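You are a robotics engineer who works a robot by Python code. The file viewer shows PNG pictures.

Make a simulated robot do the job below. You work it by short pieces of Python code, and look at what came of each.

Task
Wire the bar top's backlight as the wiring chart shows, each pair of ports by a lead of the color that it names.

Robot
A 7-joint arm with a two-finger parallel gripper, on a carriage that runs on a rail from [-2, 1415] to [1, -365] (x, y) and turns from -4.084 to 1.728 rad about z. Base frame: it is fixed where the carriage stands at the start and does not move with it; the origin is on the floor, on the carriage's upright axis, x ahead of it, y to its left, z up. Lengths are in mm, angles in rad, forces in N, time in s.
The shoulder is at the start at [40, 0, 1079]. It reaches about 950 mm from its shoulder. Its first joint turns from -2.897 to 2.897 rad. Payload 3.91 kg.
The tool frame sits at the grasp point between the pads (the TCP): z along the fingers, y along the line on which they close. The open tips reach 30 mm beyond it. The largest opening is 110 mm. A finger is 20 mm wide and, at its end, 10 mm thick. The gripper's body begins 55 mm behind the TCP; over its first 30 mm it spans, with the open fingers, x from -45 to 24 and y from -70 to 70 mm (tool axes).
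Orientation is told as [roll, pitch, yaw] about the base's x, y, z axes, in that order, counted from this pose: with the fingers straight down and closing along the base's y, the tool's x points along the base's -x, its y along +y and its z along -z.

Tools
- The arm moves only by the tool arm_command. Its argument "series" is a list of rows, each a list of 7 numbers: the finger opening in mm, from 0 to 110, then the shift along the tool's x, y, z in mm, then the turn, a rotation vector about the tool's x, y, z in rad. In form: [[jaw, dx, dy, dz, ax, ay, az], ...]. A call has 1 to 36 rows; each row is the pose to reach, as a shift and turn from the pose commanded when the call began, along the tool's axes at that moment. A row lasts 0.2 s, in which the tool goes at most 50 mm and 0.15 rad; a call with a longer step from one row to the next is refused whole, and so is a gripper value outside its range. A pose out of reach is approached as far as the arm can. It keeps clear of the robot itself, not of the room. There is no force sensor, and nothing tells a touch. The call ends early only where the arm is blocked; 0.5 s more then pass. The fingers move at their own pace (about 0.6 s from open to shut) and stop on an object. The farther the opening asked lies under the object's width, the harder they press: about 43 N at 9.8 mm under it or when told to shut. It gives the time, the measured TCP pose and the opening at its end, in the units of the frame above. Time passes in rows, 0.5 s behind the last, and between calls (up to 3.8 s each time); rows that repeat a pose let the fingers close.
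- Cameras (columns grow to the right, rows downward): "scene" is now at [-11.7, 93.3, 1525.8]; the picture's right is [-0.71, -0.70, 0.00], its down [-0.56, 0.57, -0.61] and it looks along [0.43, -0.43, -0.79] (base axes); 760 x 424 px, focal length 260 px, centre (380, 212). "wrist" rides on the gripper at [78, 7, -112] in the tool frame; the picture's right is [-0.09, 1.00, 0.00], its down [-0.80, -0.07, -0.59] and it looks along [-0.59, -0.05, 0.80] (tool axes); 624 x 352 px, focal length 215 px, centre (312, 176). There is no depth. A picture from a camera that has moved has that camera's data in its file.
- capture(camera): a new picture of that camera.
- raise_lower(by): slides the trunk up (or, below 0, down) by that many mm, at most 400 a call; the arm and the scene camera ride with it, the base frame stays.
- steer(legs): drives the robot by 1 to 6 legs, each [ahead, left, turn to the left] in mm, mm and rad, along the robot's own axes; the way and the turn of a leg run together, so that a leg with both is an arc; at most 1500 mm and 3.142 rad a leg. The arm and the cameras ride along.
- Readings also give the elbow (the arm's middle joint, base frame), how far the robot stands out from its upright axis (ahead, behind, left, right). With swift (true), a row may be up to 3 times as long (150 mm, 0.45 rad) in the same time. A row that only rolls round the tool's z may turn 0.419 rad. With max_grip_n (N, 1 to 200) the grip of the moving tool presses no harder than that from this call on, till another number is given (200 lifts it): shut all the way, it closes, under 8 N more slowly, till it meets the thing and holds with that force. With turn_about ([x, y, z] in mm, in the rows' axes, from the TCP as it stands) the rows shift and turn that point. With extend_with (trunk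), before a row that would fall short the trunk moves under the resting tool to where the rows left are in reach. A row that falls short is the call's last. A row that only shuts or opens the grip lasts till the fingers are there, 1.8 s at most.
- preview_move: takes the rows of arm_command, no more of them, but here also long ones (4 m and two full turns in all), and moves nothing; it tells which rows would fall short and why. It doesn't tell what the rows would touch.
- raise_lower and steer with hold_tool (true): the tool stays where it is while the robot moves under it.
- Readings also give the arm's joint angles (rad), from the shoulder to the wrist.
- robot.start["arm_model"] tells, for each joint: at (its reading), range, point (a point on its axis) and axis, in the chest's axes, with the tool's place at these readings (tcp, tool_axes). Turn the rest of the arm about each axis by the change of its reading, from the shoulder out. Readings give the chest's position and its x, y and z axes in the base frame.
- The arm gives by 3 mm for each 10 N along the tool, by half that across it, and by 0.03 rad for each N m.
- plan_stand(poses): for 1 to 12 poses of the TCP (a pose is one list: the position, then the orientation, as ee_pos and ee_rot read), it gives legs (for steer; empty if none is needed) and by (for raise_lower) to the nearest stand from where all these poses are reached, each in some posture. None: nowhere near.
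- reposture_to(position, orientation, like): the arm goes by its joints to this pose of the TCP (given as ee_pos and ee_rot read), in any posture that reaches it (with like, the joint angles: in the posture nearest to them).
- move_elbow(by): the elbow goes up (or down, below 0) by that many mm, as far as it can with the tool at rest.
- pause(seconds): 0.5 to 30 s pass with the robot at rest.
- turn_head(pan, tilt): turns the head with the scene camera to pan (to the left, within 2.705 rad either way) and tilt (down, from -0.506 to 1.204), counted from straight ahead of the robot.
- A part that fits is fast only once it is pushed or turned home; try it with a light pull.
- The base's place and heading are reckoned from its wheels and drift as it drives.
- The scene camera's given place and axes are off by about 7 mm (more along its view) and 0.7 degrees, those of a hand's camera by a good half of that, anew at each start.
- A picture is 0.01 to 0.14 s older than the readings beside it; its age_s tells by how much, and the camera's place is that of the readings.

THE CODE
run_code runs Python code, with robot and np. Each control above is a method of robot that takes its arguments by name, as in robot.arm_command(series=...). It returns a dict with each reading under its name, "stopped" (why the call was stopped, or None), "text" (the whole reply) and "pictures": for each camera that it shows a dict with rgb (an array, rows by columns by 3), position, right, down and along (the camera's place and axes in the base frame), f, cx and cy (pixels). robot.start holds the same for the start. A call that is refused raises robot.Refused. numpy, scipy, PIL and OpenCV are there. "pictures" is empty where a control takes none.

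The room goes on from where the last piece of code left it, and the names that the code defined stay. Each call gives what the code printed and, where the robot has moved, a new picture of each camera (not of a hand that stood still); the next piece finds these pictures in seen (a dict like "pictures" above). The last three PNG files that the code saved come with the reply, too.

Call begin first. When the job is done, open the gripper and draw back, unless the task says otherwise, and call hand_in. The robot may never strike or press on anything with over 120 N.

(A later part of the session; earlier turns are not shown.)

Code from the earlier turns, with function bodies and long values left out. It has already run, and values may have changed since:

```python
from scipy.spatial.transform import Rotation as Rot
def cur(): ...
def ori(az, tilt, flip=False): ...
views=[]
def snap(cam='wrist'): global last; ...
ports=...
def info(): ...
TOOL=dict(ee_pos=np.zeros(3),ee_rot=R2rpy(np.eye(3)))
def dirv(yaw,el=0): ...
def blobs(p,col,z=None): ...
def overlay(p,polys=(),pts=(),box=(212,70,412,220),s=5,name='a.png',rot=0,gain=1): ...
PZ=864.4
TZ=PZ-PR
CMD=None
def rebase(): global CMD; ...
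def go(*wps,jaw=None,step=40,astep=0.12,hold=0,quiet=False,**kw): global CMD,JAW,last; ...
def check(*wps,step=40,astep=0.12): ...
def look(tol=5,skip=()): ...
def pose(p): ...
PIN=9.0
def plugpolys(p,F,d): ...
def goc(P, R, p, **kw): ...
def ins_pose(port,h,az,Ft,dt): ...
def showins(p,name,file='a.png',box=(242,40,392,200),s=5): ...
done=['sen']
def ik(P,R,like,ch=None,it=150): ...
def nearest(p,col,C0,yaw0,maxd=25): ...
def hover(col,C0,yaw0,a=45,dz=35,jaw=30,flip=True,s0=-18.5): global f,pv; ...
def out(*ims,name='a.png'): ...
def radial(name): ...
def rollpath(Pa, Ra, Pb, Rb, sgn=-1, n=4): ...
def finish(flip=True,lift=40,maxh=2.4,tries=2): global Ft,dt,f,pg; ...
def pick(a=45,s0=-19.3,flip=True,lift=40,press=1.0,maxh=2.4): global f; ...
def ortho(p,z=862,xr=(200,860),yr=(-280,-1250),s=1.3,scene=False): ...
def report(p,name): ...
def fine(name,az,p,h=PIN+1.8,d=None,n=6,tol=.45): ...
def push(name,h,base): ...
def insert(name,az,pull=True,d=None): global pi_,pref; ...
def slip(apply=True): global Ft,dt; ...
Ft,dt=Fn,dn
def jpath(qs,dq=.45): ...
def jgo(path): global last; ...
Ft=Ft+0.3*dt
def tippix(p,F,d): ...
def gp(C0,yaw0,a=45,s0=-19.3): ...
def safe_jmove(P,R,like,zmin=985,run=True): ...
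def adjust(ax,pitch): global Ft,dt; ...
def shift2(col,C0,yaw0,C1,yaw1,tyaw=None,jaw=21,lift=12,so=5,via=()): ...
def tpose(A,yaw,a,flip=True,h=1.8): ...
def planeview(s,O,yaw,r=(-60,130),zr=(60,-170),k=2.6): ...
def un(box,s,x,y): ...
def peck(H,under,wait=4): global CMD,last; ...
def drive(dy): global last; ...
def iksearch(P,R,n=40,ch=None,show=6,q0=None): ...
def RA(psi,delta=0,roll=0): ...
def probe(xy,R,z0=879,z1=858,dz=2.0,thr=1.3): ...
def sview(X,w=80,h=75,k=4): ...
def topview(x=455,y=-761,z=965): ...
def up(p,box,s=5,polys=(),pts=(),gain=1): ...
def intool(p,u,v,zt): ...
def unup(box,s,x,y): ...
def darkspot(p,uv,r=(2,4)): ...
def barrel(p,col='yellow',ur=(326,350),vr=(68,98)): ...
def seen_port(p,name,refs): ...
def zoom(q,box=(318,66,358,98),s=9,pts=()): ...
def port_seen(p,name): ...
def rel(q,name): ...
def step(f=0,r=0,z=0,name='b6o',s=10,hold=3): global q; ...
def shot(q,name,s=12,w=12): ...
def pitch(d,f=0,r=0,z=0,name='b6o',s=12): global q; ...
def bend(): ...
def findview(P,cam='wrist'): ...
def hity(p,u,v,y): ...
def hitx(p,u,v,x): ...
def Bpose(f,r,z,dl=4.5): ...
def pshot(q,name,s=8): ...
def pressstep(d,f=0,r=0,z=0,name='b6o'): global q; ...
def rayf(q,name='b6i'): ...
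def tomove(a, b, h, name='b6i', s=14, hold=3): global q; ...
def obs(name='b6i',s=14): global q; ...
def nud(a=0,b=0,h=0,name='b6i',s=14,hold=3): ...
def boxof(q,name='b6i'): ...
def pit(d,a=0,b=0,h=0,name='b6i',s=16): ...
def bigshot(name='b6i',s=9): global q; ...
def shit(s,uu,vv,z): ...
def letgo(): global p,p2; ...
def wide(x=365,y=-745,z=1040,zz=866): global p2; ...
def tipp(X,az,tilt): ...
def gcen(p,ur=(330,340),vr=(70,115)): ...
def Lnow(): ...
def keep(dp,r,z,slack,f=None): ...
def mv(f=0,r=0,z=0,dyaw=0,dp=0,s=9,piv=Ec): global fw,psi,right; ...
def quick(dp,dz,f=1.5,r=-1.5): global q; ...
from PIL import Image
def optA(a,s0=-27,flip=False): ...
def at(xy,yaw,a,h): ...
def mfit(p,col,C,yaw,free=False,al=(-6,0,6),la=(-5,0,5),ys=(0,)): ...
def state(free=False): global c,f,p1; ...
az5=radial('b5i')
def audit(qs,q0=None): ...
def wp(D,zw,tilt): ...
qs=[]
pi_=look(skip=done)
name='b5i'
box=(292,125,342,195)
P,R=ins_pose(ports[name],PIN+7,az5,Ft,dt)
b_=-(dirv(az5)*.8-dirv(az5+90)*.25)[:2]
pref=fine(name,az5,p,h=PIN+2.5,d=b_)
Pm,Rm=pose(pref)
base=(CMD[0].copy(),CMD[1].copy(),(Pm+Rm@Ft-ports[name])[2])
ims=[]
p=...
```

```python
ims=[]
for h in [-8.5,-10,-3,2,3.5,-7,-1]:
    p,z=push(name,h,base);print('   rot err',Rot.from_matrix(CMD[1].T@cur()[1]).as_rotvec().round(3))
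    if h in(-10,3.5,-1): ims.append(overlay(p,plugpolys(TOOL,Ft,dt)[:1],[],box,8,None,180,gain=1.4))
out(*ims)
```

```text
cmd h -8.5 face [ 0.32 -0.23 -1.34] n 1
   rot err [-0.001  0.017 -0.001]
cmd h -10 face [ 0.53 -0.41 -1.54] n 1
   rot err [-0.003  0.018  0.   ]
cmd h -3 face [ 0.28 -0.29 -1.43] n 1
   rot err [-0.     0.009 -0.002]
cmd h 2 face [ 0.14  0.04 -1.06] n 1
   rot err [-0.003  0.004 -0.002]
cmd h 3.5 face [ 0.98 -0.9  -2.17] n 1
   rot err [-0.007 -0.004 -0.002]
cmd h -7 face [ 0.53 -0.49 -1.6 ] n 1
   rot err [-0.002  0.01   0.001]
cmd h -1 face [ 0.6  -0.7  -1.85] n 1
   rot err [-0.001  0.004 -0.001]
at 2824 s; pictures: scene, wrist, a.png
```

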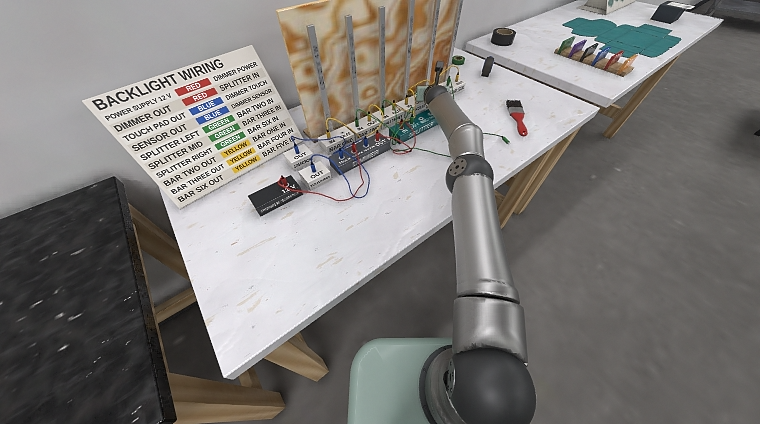

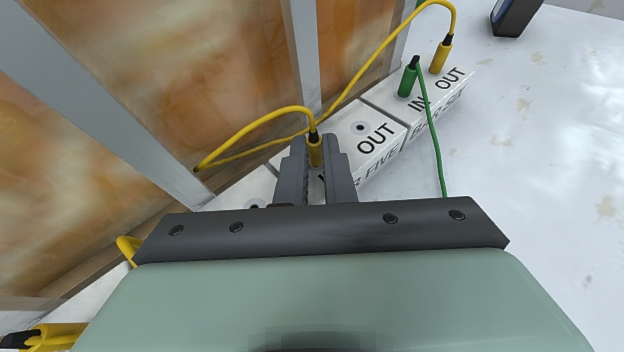

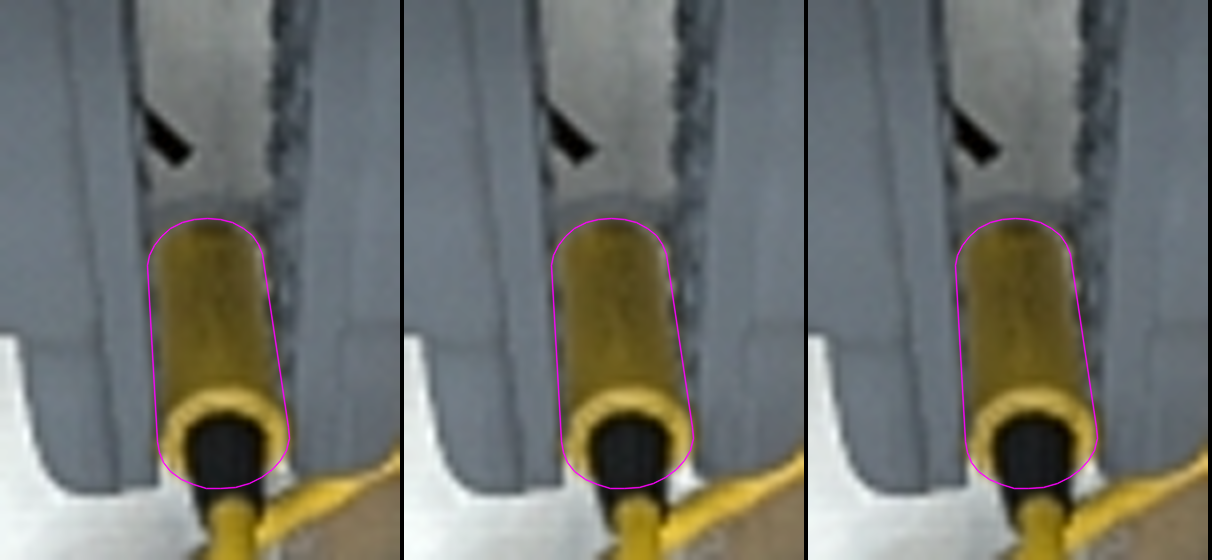

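```python
go(CMD,jaw=24,hold=2,quiet=True);P,R=CMD
go((P-R[:,2]*20+[0,0,3],R),(P-R[:,2]*32+[0,0,20],R),step=6,hold=1)
done.append('b5i')
p=look(skip=done);ims=[overlay(p,plugpolys(p,ports['b5i'],[0,0,-1.])[:1],[],(262,60,372,200),5,None,gain=1.2)]
out(*ims)
```

```text
pos [727.2, -964.2, 955.7] err [-0.1  2.8 -0.5] [-0.005 -0.003 -0.001] gap 24.0 q [ 0.24  1.15  0.55  0.81 -1.69  0.21 -1.9 ]
at 2827 s; pictures: scene, wrist, a.png
```

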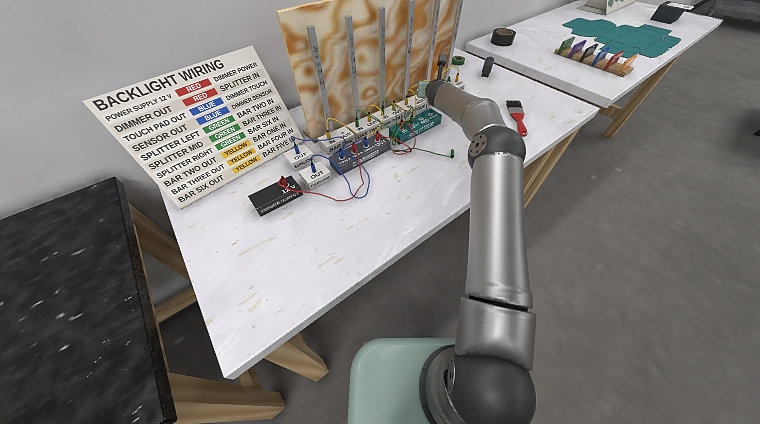

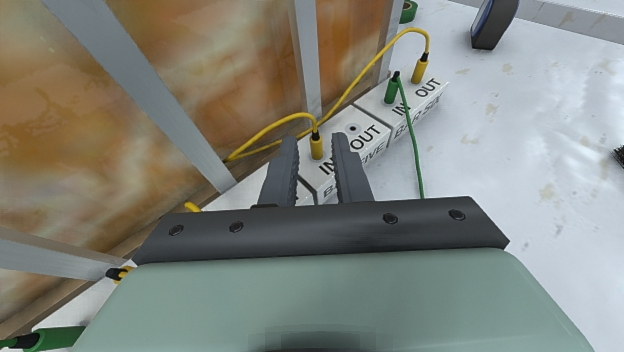

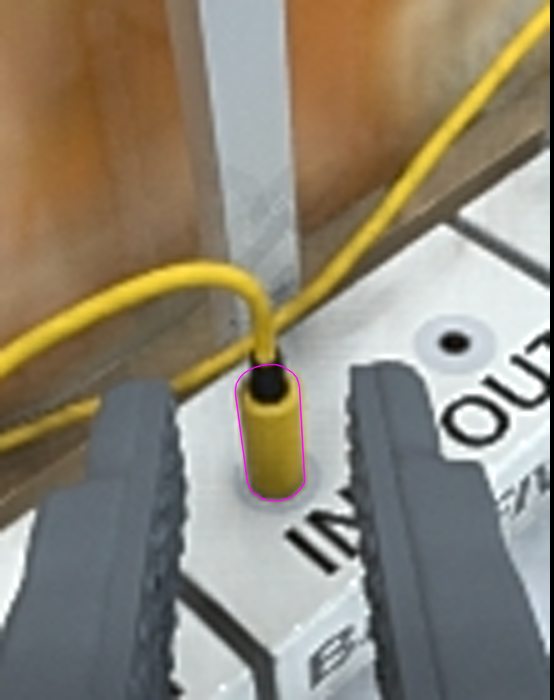

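```python
jgo(jpath([qs[2],qs[1],qs[0]],.35))
go((np.array([580,-915,1010.]),ori(az5,35,True)),step=25,hold=1)
last=robot.raise_lower(by=150,hold_tool=True);rebase();info()
Pq=np.array([420,-985,1000.]);Rq=ori(-20,8)
S=iksearch(Pq,Rq,n=12,show=3,q0=np.array([0.4,0.9,0,1.1,0,1.0,-0.6]))
safe_jmove(Pq,Rq,[0.35,0.9,0,1.1,0,1.0,-0.6],zmin=1000)
go(CMD,jaw=90,hold=2,quiet=True);p=look(skip=done)
print([(b[0].tolist(),b[1],b[2]) for b in blobs(p,'green',PZ) if b[0][0]<620])
out(ortho(p,PZ,(350,800),(-700,-1200),1.9))
```

```text
q [0.344, 1.035, 0.836, 0.845, -0.963, 0.78, -2.744] elbow [239.9, -667.7, 1149.8] chest [1.2, -370.4, 976.5]
pos [580.0, -915.4, 1009.1] err [ 0.  -0.4 -0.9] [ 0.007 -0.002 -0.001] gap 24.0 q [ 0.55  0.89  0.9   1.1  -0.85  0.85 -2.79]
q [0.515, 1.0, 0.726, 1.257, -0.974, 0.559, -2.632] elbow [186.7, -693.4, 1302.1] chest [0.2, -369.8, 1123.3]
[ 0.41  0.98  0.1   0.98  0.    1.07 -0.66] margin 0.93 elbow [ 200. -686. 1303.] wrist [ 393. -975. 1203.]
[ 0.44  0.98  0.17  0.98 -0.06  1.07 -0.63] margin 0.93 elbow [ 193. -690. 1302.] wrist [ 393. -975. 1203.]
[ 0.35  0.98 -0.02  0.98  0.12  1.08 -0.72] margin 0.93 elbow [ 212. -679. 1304.] wrist [ 393. -975. 1203.]
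to [ 0.39  0.98  0.06  0.98  0.04  1.07 -0.68] ik err 0.0 hand box [ 420. -985. 1000.] [ 575. -919. 1050.]
q [0.394, 0.979, 0.07, 0.981, 0.031, 1.07, -0.674] elbow [200.7, -683.7, 1306.5] chest [-0.2, -369.9, 1126.7]
[([490.5, -846.3], -47.9, array([13., 27.])), ([426.0, -1038.3], -22.0, array([11., 27.]))]
at 2842 s; pictures: scene, wrist, a.png
```

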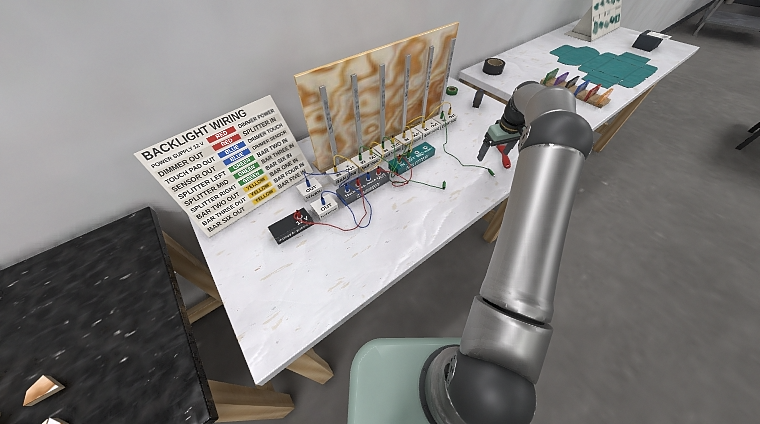

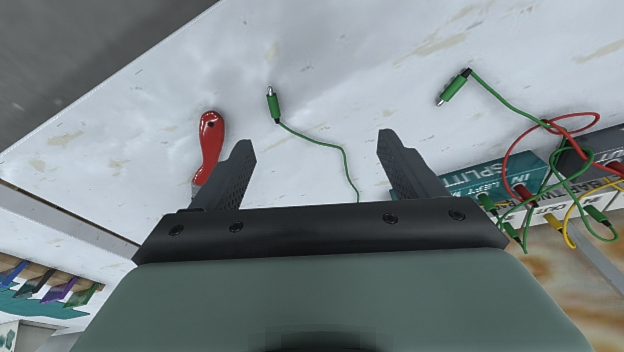

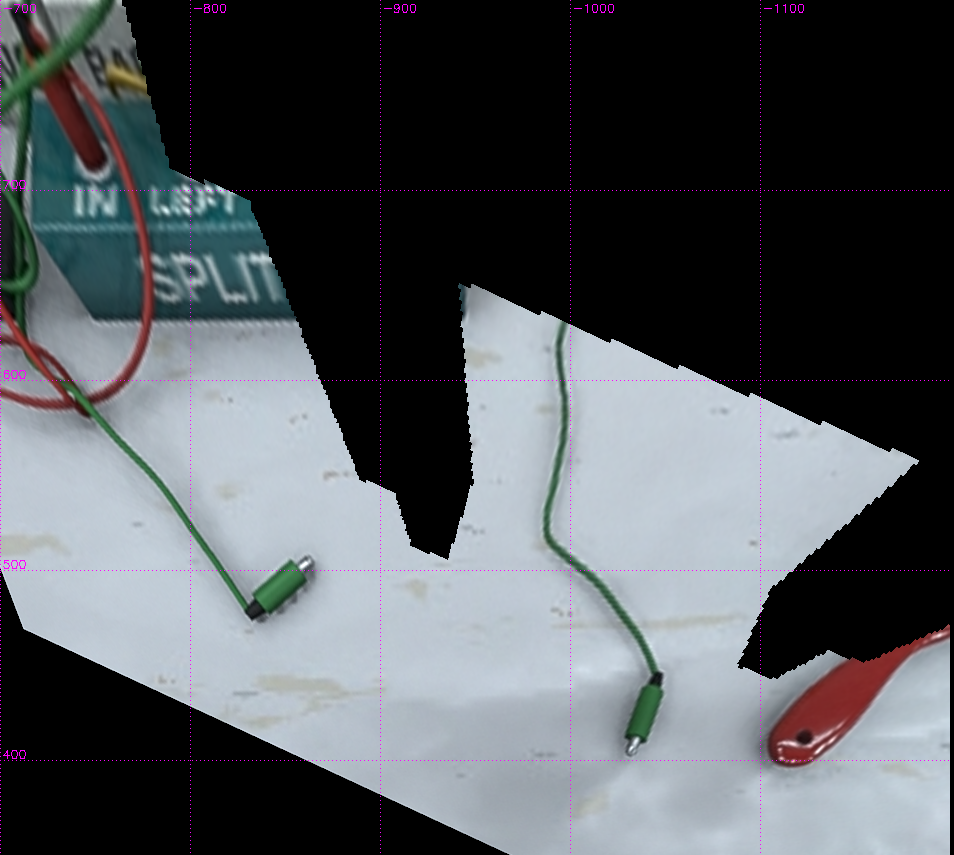

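```python
C0=np.array([426,-1038.3]);R=ori(-22,7)
go((np.r_[C0,TZ+3]-R@[0,0,30]+[0,0,55],R),jaw=24,step=20,hold=2)
p=look(skip=done);f=nearest(p,'green',C0,158);R=ori(f['yaw']-180,7);T=np.r_[f['C'][:2],TZ+3.4]-R@[0,0,30]
goc(T+[0,0,10],R,p,step=15,quiet=True);goc(T,R,p,step=6,hold=1);go(CMD,jaw=0,hold=2);o=CMD[0]-T
R1=ori(75,-5);T1=np.r_[440,-1000,TZ+4]-R1@[0,0,30]+o
go((CMD[0]+[0,0,12],CMD[1]),(T1+[0,0,12],R1),(T1,R1),step=12,hold=3);last=robot.pause(seconds=2)
go(CMD,jaw=14,hold=1,quiet=True);go(CMD,jaw=26,hold=1,quiet=True);go((CMD[0]+[0,0,55],CMD[1]),step=20,hold=2)
p=look(skip=done);print([(b[0].tolist(),b[1],b[2]) for b in blobs(p,'green',PZ) if b[0][0]<620])
out(overlay(p,[],[],(212,10,432,210),4,None))
```

```text
pos [423.1, -1037.3, 948.2] err [ 0.5 -0.4  1.9] [0.004 0.001 0.005] gap 24.3 q [ 0.4   1.28  0.06  0.52  0.02  1.25 -0.67]
plug green [  424.  -1038.1   864.4   160.1     0. ] rms 0.13 n 83
pos [418.7, -1035.4, 892.0] err [-1.   1.2  2.3] [0.007 0.001 0.004] gap 24.3 q [ 0.42  1.33  0.06  0.58  0.02  1.14 -0.72]
pos [419.5, -1036.8, 891.9] err [-0.2 -0.2  2.2] [ 0.006 -0.001  0.004] gap 10.8 q [ 0.42  1.34  0.06  0.57  0.02  1.14 -0.71]
pos [440.1, -996.3, 893.2] err [0.3 0.9 2.8] [ 0.005 -0.001  0.007] gap 10.8 q [ 0.38  1.26  0.22  0.74 -0.3   1.11 -2.16]
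pos [439.8, -995.9, 947.9] err [0.  1.3 2.5] [ 0.005 -0.001  0.007] gap 25.8 q [ 0.38  1.18  0.22  0.74 -0.29  1.19 -2.17]
[([442.4, -995.4], 27.5, array([11., 27.]))]
at 2855 s; pictures: scene, wrist, a.png
```

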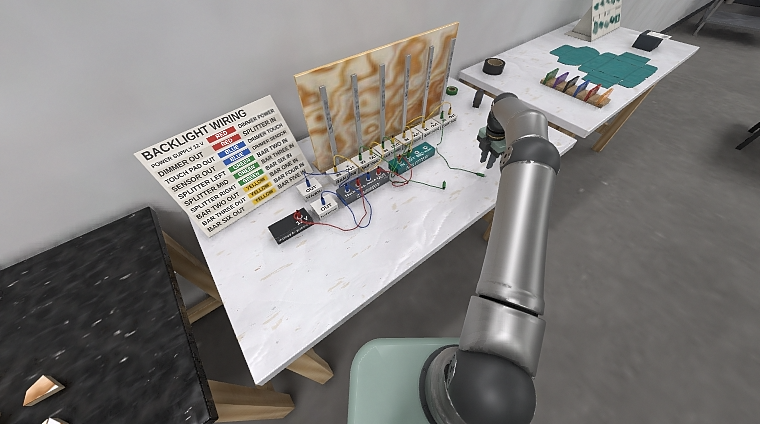

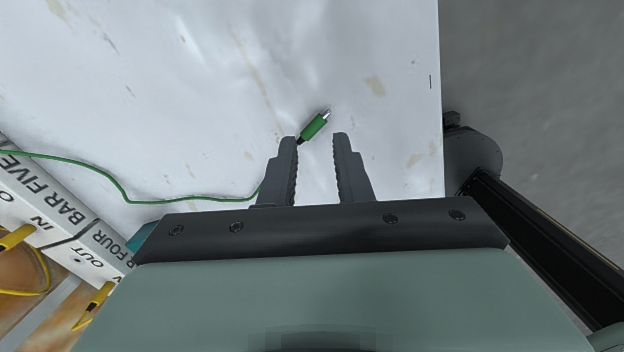

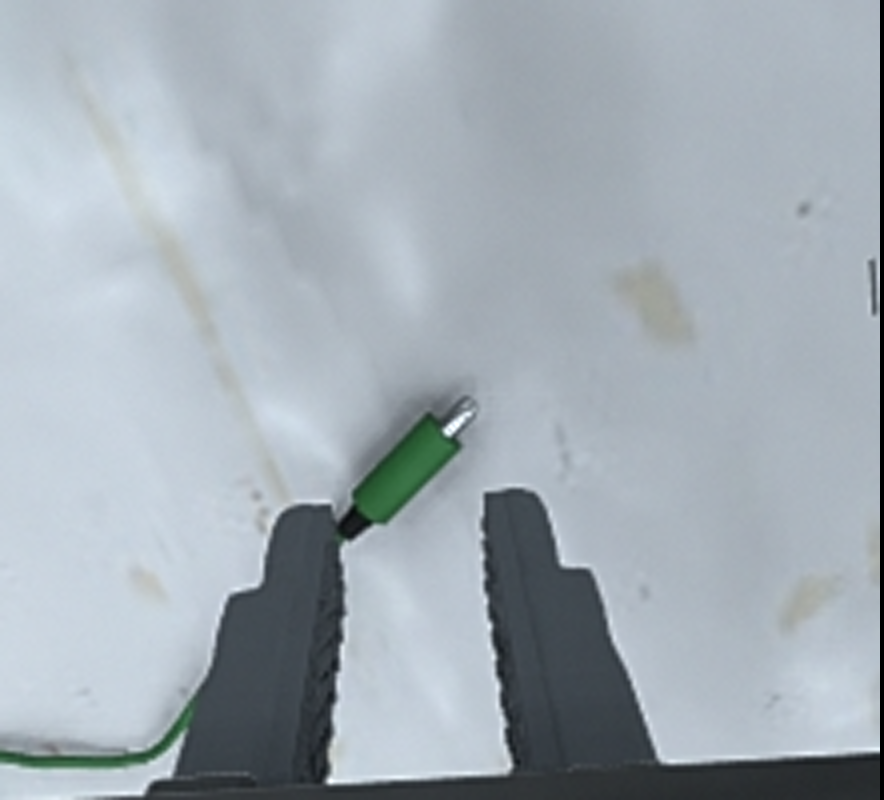

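```python
C0=np.array([442.4,-995.4]);f=nearest(p,'green',C0,207.5);R=ori(f['yaw']-180,0);T=np.r_[f['C'][:2],TZ+2.8]-R@[0,0,30]
goc(T+[0,0,30],R,p,jaw=24,step=15,hold=1,quiet=True);p=look(skip=done);f=nearest(p,'green',C0,207.5);T=np.r_[f['C'][:2],TZ+2.8]-R@[0,0,30]
goc(T,R,p,step=8,hold=1);go(CMD,jaw=0,hold=2);o=CMD[0]-T
def upr(xy,az,h): return np.r_[xy,TZ+30+h]+o,ori(az,0)
wps=[upr(f['C'][:2],27,14),upr([432,-960],75,14),upr([425,-935],115,14)]
check(*wps);go(*wps,step=12,hold=2);last=robot.pause(seconds=3);ims=[overlay(snap(),[],[],(212,10,432,210),3.5,None)]
go(upr([440,-945],72,14),upr([440,-945],72,3.2),step=10,hold=2)
go(CMD,jaw=14,hold=1,quiet=True);go(CMD,jaw=26,hold=1,quiet=True);go((CMD[0]+[0,0,55],CMD[1]),step=20,hold=2)
p=look(skip=done);print([(b[0].tolist(),b[1],b[2]) for b in blobs(p,'green',PZ) if b[0][0]<620])
ims.append(overlay(p,[],[],(212,10,432,210),3.5,None));out(*ims)
```

```text
plug green [ 441.8 -995.8  864.4  207.5    0. ] rms 0.07 n 79
plug green [ 442.1 -995.7  864.4  207.5    0. ] rms 0.13 n 89
pos [441.3, -995.9, 892.9] err [-0.8  0.4  1.8] [-0.005  0.002  0.007] gap 23.4 q [ 0.36  1.31  0.13  0.63 -0.14  1.21 -1.41]
pos [441.4, -995.9, 892.8] err [-0.7  0.4  1.7] [-0.001  0.003  0.008] gap 10.4 q [ 0.36  1.31  0.13  0.63 -0.14  1.21 -1.41]
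every row is in reach
pos [426.0, -934.5, 903.1] err [1.  1.1 0.8] [-0.002  0.001  0.007] gap 10.4 q [ 0.49  1.1   0.4   1.11 -0.42  1.02 -2.73]
pos [440.2, -943.8, 893.1] err [0.2 1.8 1.6] [0.    0.    0.007] gap 10.4 q [ 0.4   1.14  0.26  1.   -0.27  1.03 -2.06]
pos [439.3, -945.3, 949.4] err [-0.7  0.3  2.9] [0.    0.    0.007] gap 25.8 q [ 0.41  1.06  0.27  1.   -0.26  1.11 -2.07]
[([442.5, -949.0], 55.7, array([10., 27.]))]
at 2870 s; pictures: scene, wrist, a.png
```

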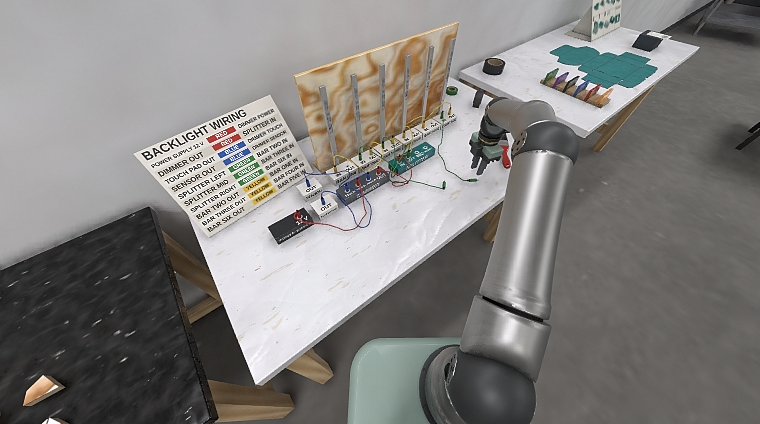

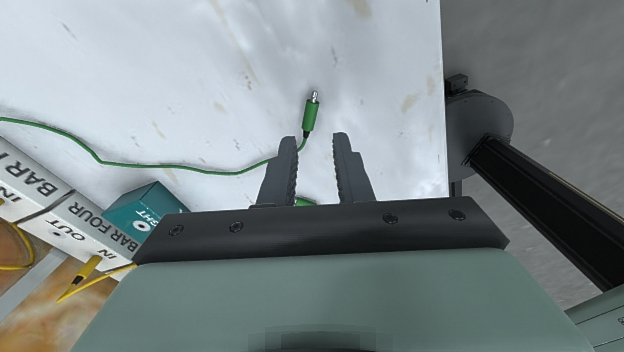

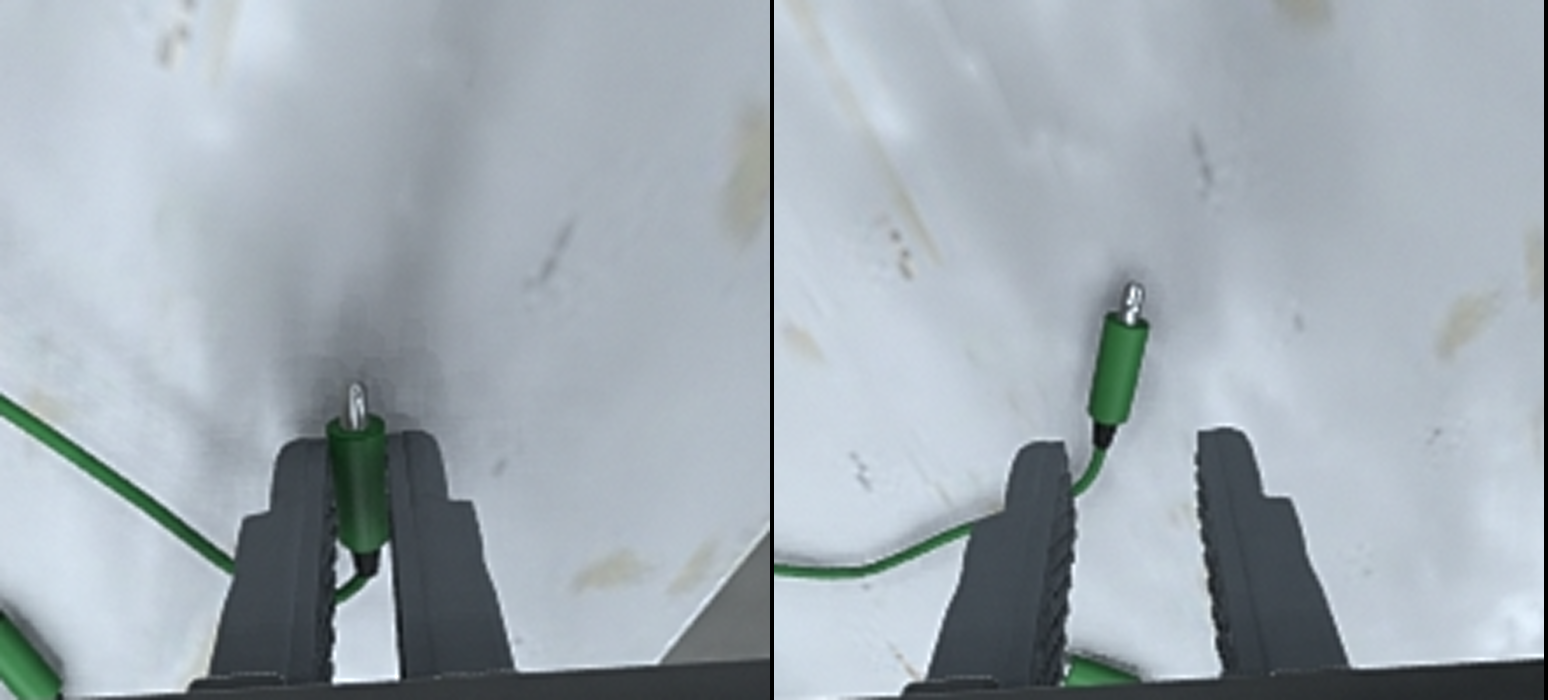

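```python
C0=np.array([442.5,-949.]);G,R=gp(C0,-124.3)
check((G+[0,0,70],R),(G,R))
go((G+[0,0,70],R),step=20,hold=1);info()
im=hover('green',C0,-124.3,a=45,jaw=26,flip=True)
```

```text
every row is in reach
pos [453.9, -931.5, 959.8] err [-0.1  0.6  1. ] [0.002 0.002 0.001] gap 25.8 q [-0.1   1.04 -0.26  1.19 -0.69  0.98 -1.24]
q [-0.105, 1.042, -0.265, 1.189, -0.686, 0.981, -1.243] elbow [325.3, -582.3, 1287.0] chest [-0.1, -369.8, 1126.7]
pos [453.4, -932.8, 925.7] err [-0.2 -0.   1.9] [0.002 0.004 0.001] gap 25.8 q [-0.1   1.1  -0.27  1.18 -0.69  0.95 -1.21]
plug green [ 441.  -950.2  864.4 -124.5   -0. ] rms 0.14 n 82
at 2873 s; pictures: scene, wrist, a.png
```

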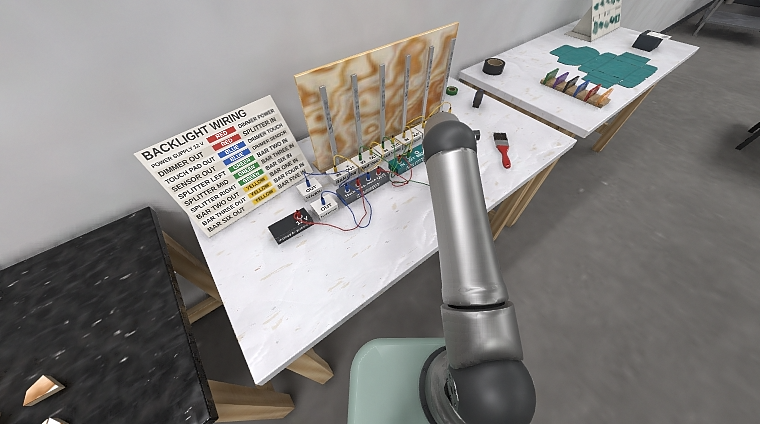

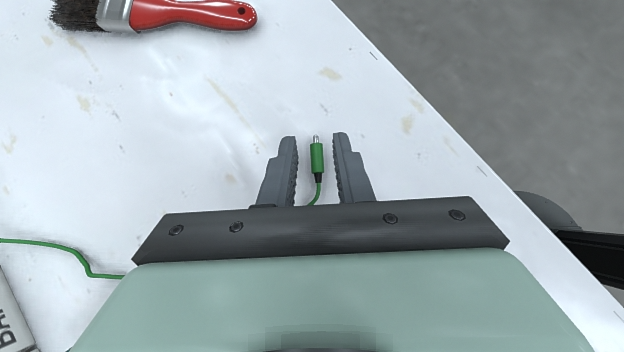

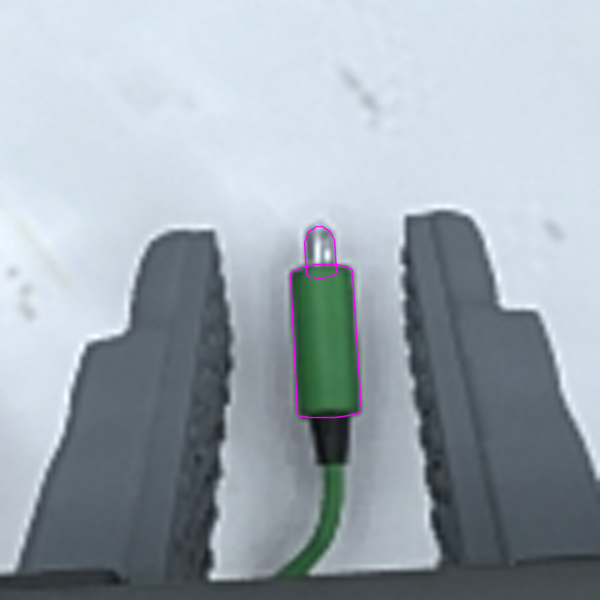

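```python
im=pick(45,-19.3,True,lift=35)
try: slip(False)
except Exception as e: print('slip check failed',e)
out(im)
```

```text
plug green [ 441.5 -949.9  864.4 -124.3    0. ] rms 0.14 n 97
corner over contact height 0.2
plug green [ 441.8 -950.5  864.4 -124.5    0. ] rms 0.14 n 100
Ft [ 6.8  -0.4  40.95] dt [0.708 0.003 0.706]
pos [453.0, -933.3, 924.4] err [ 0.1 -0.3  2.2] [0.003 0.005 0.002] gap 10.7 q [-0.11  1.11 -0.29  1.18 -0.67  0.94 -1.22]
bias [-1.22  0.09  0.18] moved px [ 2.22 -0.65 -0.35] axial, pitch, depth [ 0.12 -8.54  0.5 ] res [-0.7  3.2 -0.8  0.  -1.7  1. ]
tip clearance 5.5
at 2876 s; pictures: scene, wrist, a.png
```

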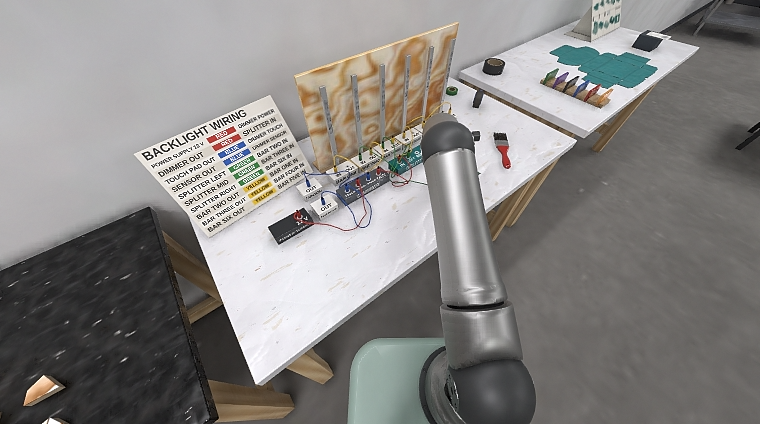

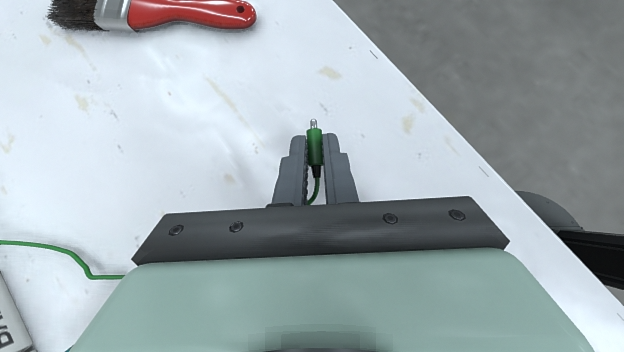

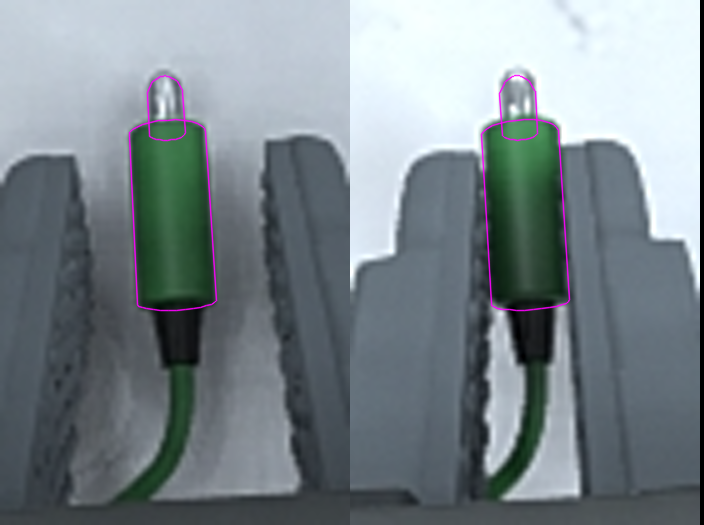

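```python
k=[i for i,v in enumerate(views) if v is pg][0];pb=views[k-1]
box=(300,114,332,184)
out(overlay(pb,plugpolys(TOOL,Ft,dt),[],box,13,None,gain=1.2),overlay(pg,plugpolys(TOOL,Ft,dt),[],box,13,None,gain=1.0))
```

```text
at 2876 s; pictures: a.png
```

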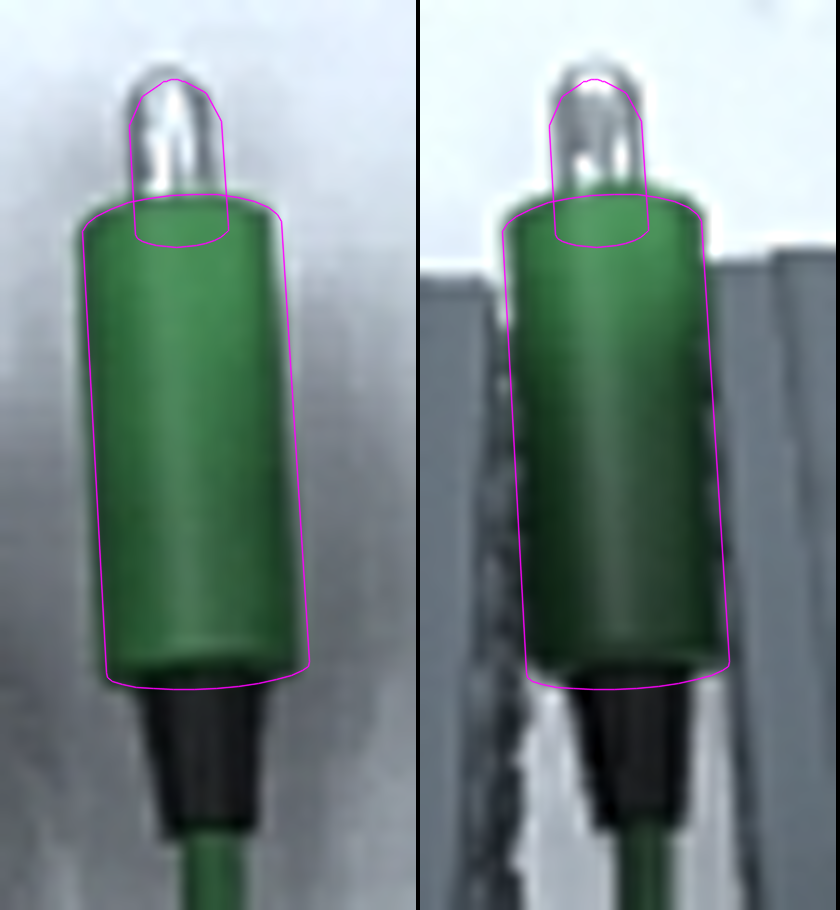

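```python
adjust(0.35,0)
azR=radial('sR');print(azR)
P,R=ins_pose(ports['sR'],PIN+30,azR,Ft,dt)
Pa=CMD[0].copy();Pa[2]=1000;Pb=P-dirv(azR)*60;Pb[2]=1000
wps=[(Pa,CMD[1])]+rollpath(Pa,CMD[1],Pb,R,+1)+[(P+[0,0,15],R),(P,R)]
q_=np.array(last['joint angles'],float)
for P_,R_ in wps:
    q_,e,el,w=ik(P_,R_,q_);print(P_.round(0),q_.round(2),round(e,1),'cam',(P_+R_@[78,7,-112]).round(0))
check(*wps)
```

```text
-39.17597893842595
[ 453. -933. 1000.] [-0.11  0.98 -0.28  1.19 -0.66  1.01 -1.3 ] 0.0 cam [ 460. -909. 1134.]
[ 490. -915. 1000.] [-0.17  0.91 -0.34  1.31 -0.53  0.74 -0.85] 0.0 cam [ 441. -871. 1120.]
[ 527. -897. 1000.] [-0.21  0.86 -0.38  1.41 -0.35  0.47 -0.49] 0.0 cam [ 440. -836. 1086.]
[ 564. -878. 1000.] [-0.17  0.82 -0.31  1.48 -0.11  0.23 -0.25] 0.0 cam [ 462. -803. 1049.]
[ 601. -860. 1000.] [ 0.03  0.81 -0.    1.51  0.08  0.04 -0.08] 0.0 cam [ 502. -770. 1024.]
[ 648. -898.  984.] [ 0.02  0.98 -0.02  1.22  0.08  0.16 -0.07] 0.0 cam [ 548. -808. 1008.]
[ 648. -898.  969.] [ 0.02  1.   -0.02  1.22  0.08  0.14 -0.07] 0.0 cam [ 548. -808.  993.]
every row is in reach
at 2876 s; pictures: scene, wrist
```

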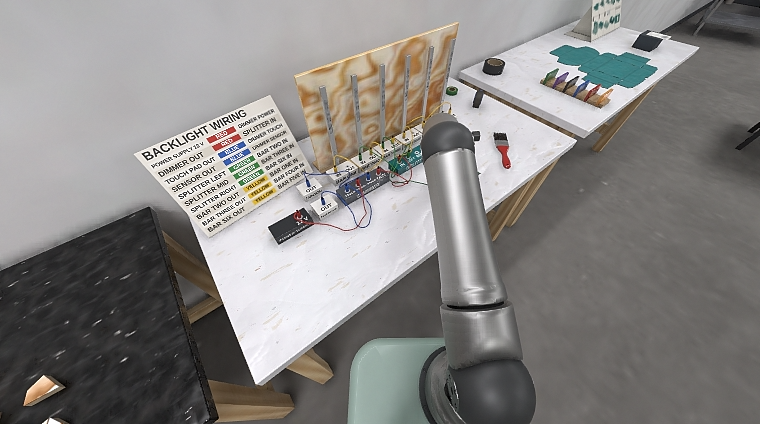

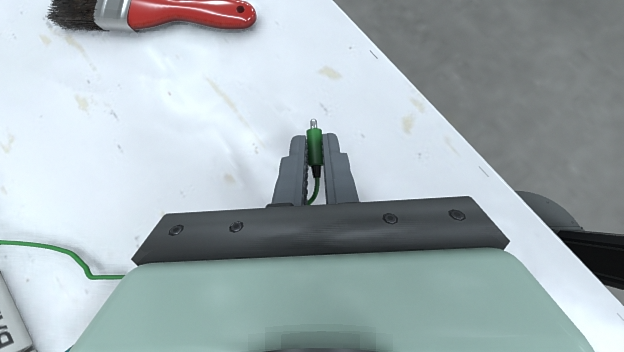

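```python
go((Pa,CMD[1]),step=20,hold=1,quiet=True)
last=robot.raise_lower(by=-130,hold_tool=True);rebase();info()
azR=-32.
P,R=ins_pose(ports['sR'],PIN+30,azR,Ft,dt)
Pa=CMD[0].copy();Pb=P-dirv(azR)*30;Pb[2]=1000
wps=rollpath(Pa,CMD[1],Pb,R,+1)+[(P+[0,0,15],R),(P,R)]
q_=np.array(last['joint angles'],float)
for P_,R_ in wps+[(P-[0,0,39],R)]:
    q_,e,el,w=ik(P_,R_,q_);print(P_.round(0),q_.round(2),round(e,1),'cam',(P_+R_@[78,7,-112]).round(0))
go(*wps,step=25,astep=.12,hold=2);info()
pi_=look(skip=done);report(pi_,'sR');out(showins(pi_,'sR',None,(212,10,422,210),4),sview(np.array([660,-920,930.]),50,42,9))
```

```text
q [-0.096, 0.826, -0.267, 1.1, -0.63, 1.196, -1.478] elbow [284.8, -563.3, 1230.0] chest [0.9, -369.6, 998.5]
[ 494. -920. 1002.] [-0.11  0.76 -0.27  1.17 -0.48  0.97 -1.08] 0.0 cam [ 444. -881. 1123.]
[ 536. -908. 1001.] [-0.11  0.72 -0.26  1.23 -0.29  0.74 -0.74] 0.0 cam [ 446. -856. 1089.]
[ 578. -896. 1001.] [-0.05  0.7  -0.17  1.27 -0.03  0.53 -0.5 ] 0.0 cam [ 469. -832. 1051.]
[ 621. -885. 1000.] [ 0.1   0.72  0.04  1.28  0.26  0.38 -0.38] 0.0 cam [ 510. -807. 1024.]
[ 646. -900.  984.] [ 0.08  0.82  0.02  1.13  0.25  0.42 -0.35] 0.0 cam [ 536. -823. 1008.]
[ 646. -900.  969.] [ 0.08  0.84  0.03  1.15  0.26  0.39 -0.36] 0.0 cam [ 536. -823.  993.]
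[ 646. -900.  930.] [ 0.1   0.88  0.06  1.18  0.26  0.31 -0.39] 0.0 cam [ 536. -823.  954.]
pos [649.0, -898.8, 969.2] err [2.8 1.7 0.1] [-0.001 -0.001  0.005] gap 10.7 q [ 0.09  0.84  0.05  1.14  0.23  0.39 -0.35]
q [0.091, 0.841, 0.047, 1.141, 0.229, 0.387, -0.347] elbow [259.8, -599.4, 1225.1] chest [0.9, -369.6, 998.4]
face [ 1.22  0.28 40.1 ] n 3
at 2886 s; pictures: scene, wrist, a.png
```

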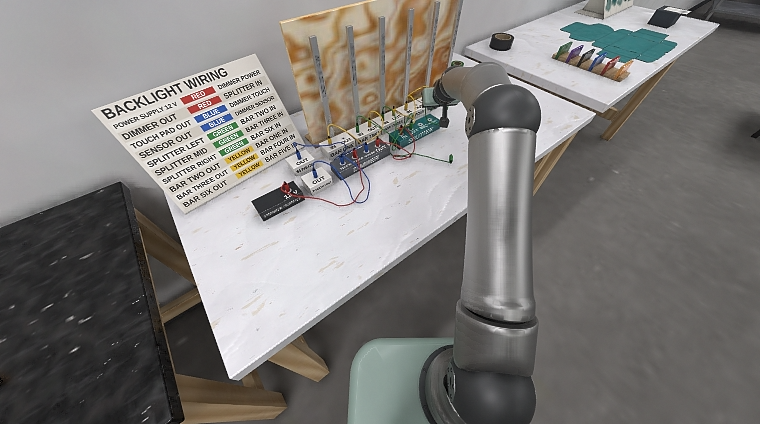

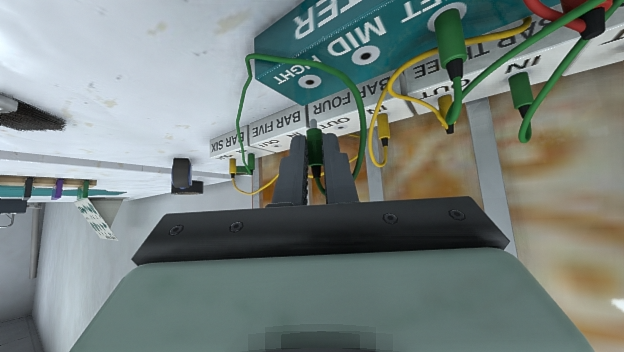

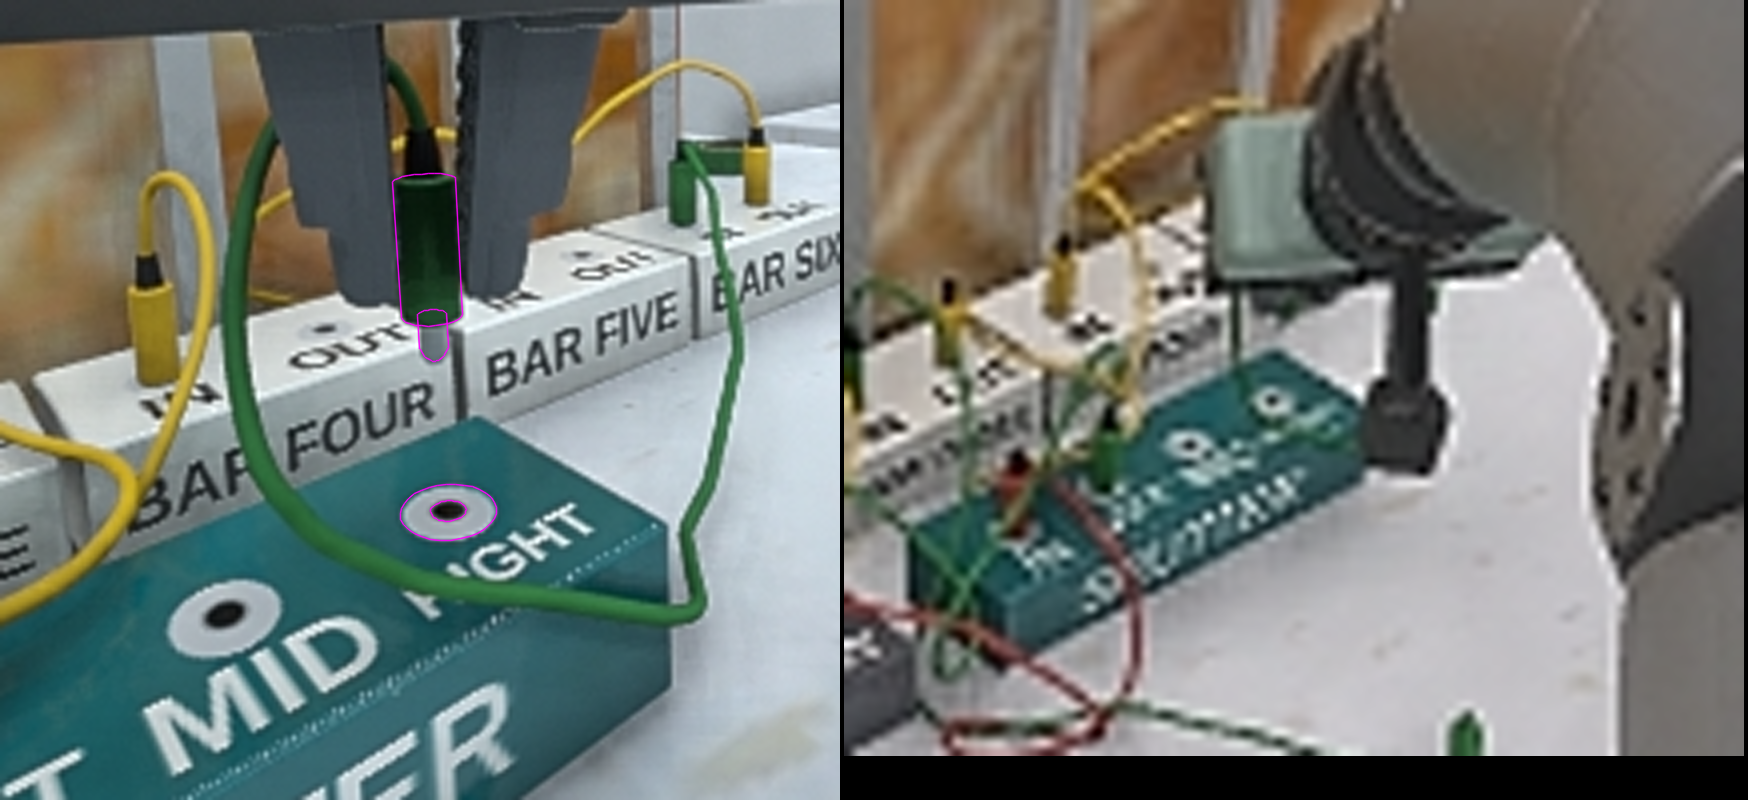

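```python
name='sR'
P,R=ins_pose(ports[name],PIN+9,azR,Ft,dt);goc(P,R,pi_,step=8,hold=2,quiet=True);pi_=look(skip=done);report(pi_,name)
out(showins(pi_,name,None,(232,40,402,200),5))
```

```text
face [-1.01 -0.39 18.75] n 2
at 2887 s; pictures: scene, wrist, a.png
```

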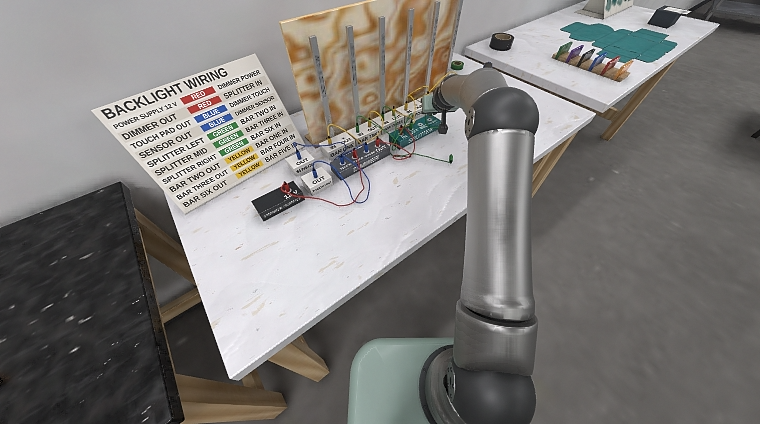

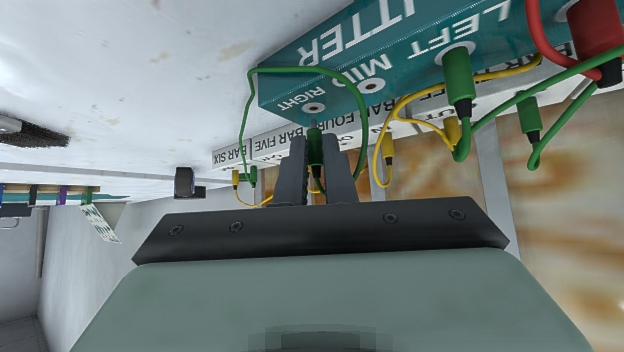

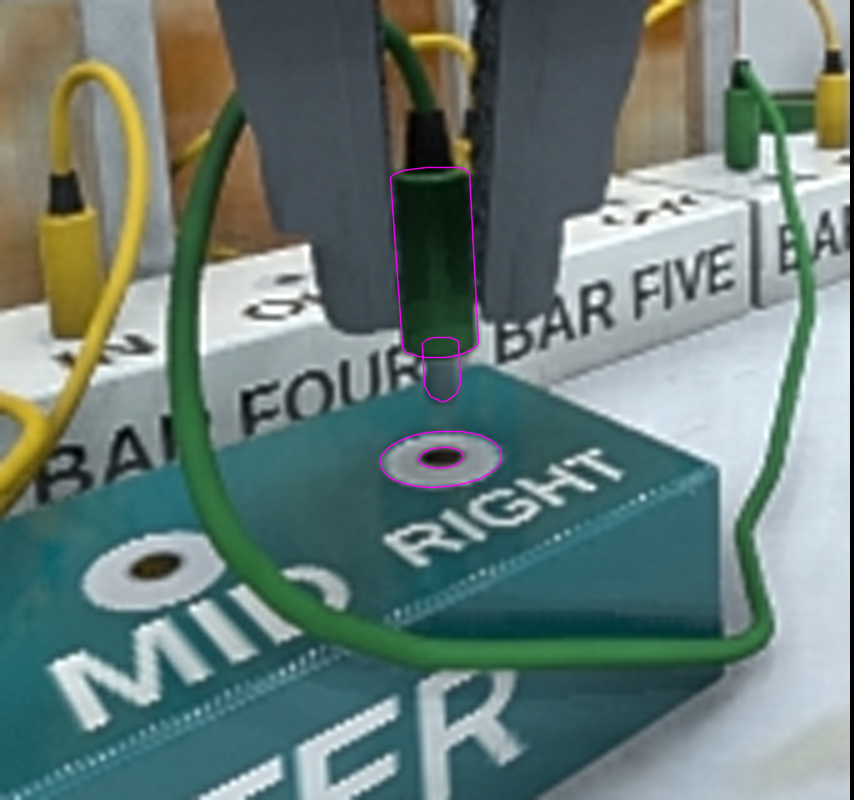

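```python
ims,z=insert('sR',azR);print(z);out(*ims)
```

```text
face [-0.68  0.39 15.42] n 2
fine face [ 0.16 -1.03  9.99] n 0
fine face [ 0.41 -1.13 11.24] n 0
fine face [ 0.91  0.12 11.09] n 0
fine face [ 0.06 -0.83 11.24] n 0
fine face [ 1.51 -0.58 10.19] n 0
fine face [ 1.81 -2.48 10.94] n 0
cmd h 5 face [ 1.55 -0.67  7.39] n 0
cmd h 1 face [ 0.42 -1.22  4.5 ] n 0
cmd h -4 face [ 1.7  -1.75  3.75] n 0
cmd h -7 face [ 0.64 -0.71 -1.12] n 0
cmd h -8.5 face [ 1.02 -1.18 -1.06] n 0
cmd h 0.9 face [ 0.75 -1.04 -1.01] n 0
cmd h -7 face [ 0.92 -1.74 -1.13] n 0
rise under the pull 0.13
cmd h -1 face [-0.09 -0.92 -1.24] n 0
-1.2386256289254334
at 2895 s; pictures: scene, wrist, a.png
```

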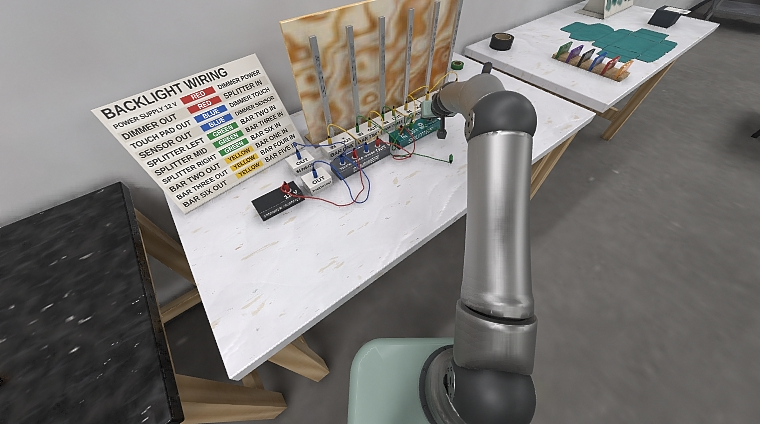

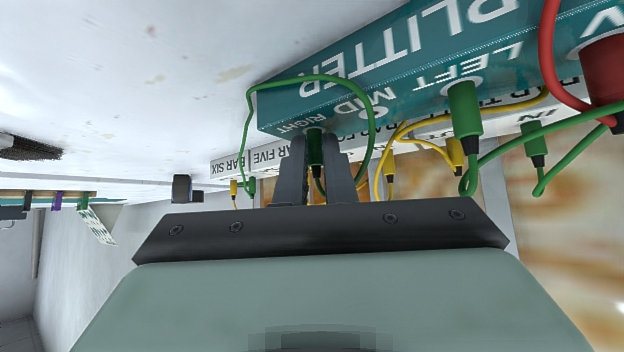

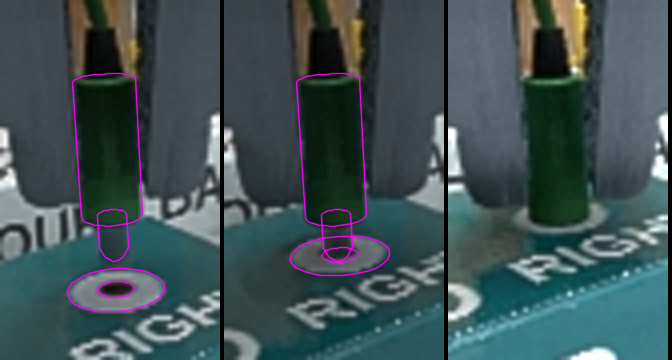

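```python
go(CMD,jaw=19,hold=2,quiet=True);P,R=CMD
go((P-R[:,2]*25,R),step=6,hold=1,quiet=True);p1=snap()
go((P-R[:,2]*65,R),step=8,hold=1)
done.append('sR');p=look(skip=done)
out(overlay(p1,[],[],(232,30,412,200),4,None,180),overlay(p,plugpolys(p,ports['sR'],[0,0,-1.])[:1],[],(232,20,412,190),4,None,180))
```

```text
pos [608.2, -876.2, 973.9] err [ 0.1  0.9 -0.1] [-0.001 -0.008  0.   ] gap 19.4 q [ 0.15  0.71  0.11  1.38  0.24  0.29 -0.39]
at 2899 s; pictures: scene, wrist, a.png
```

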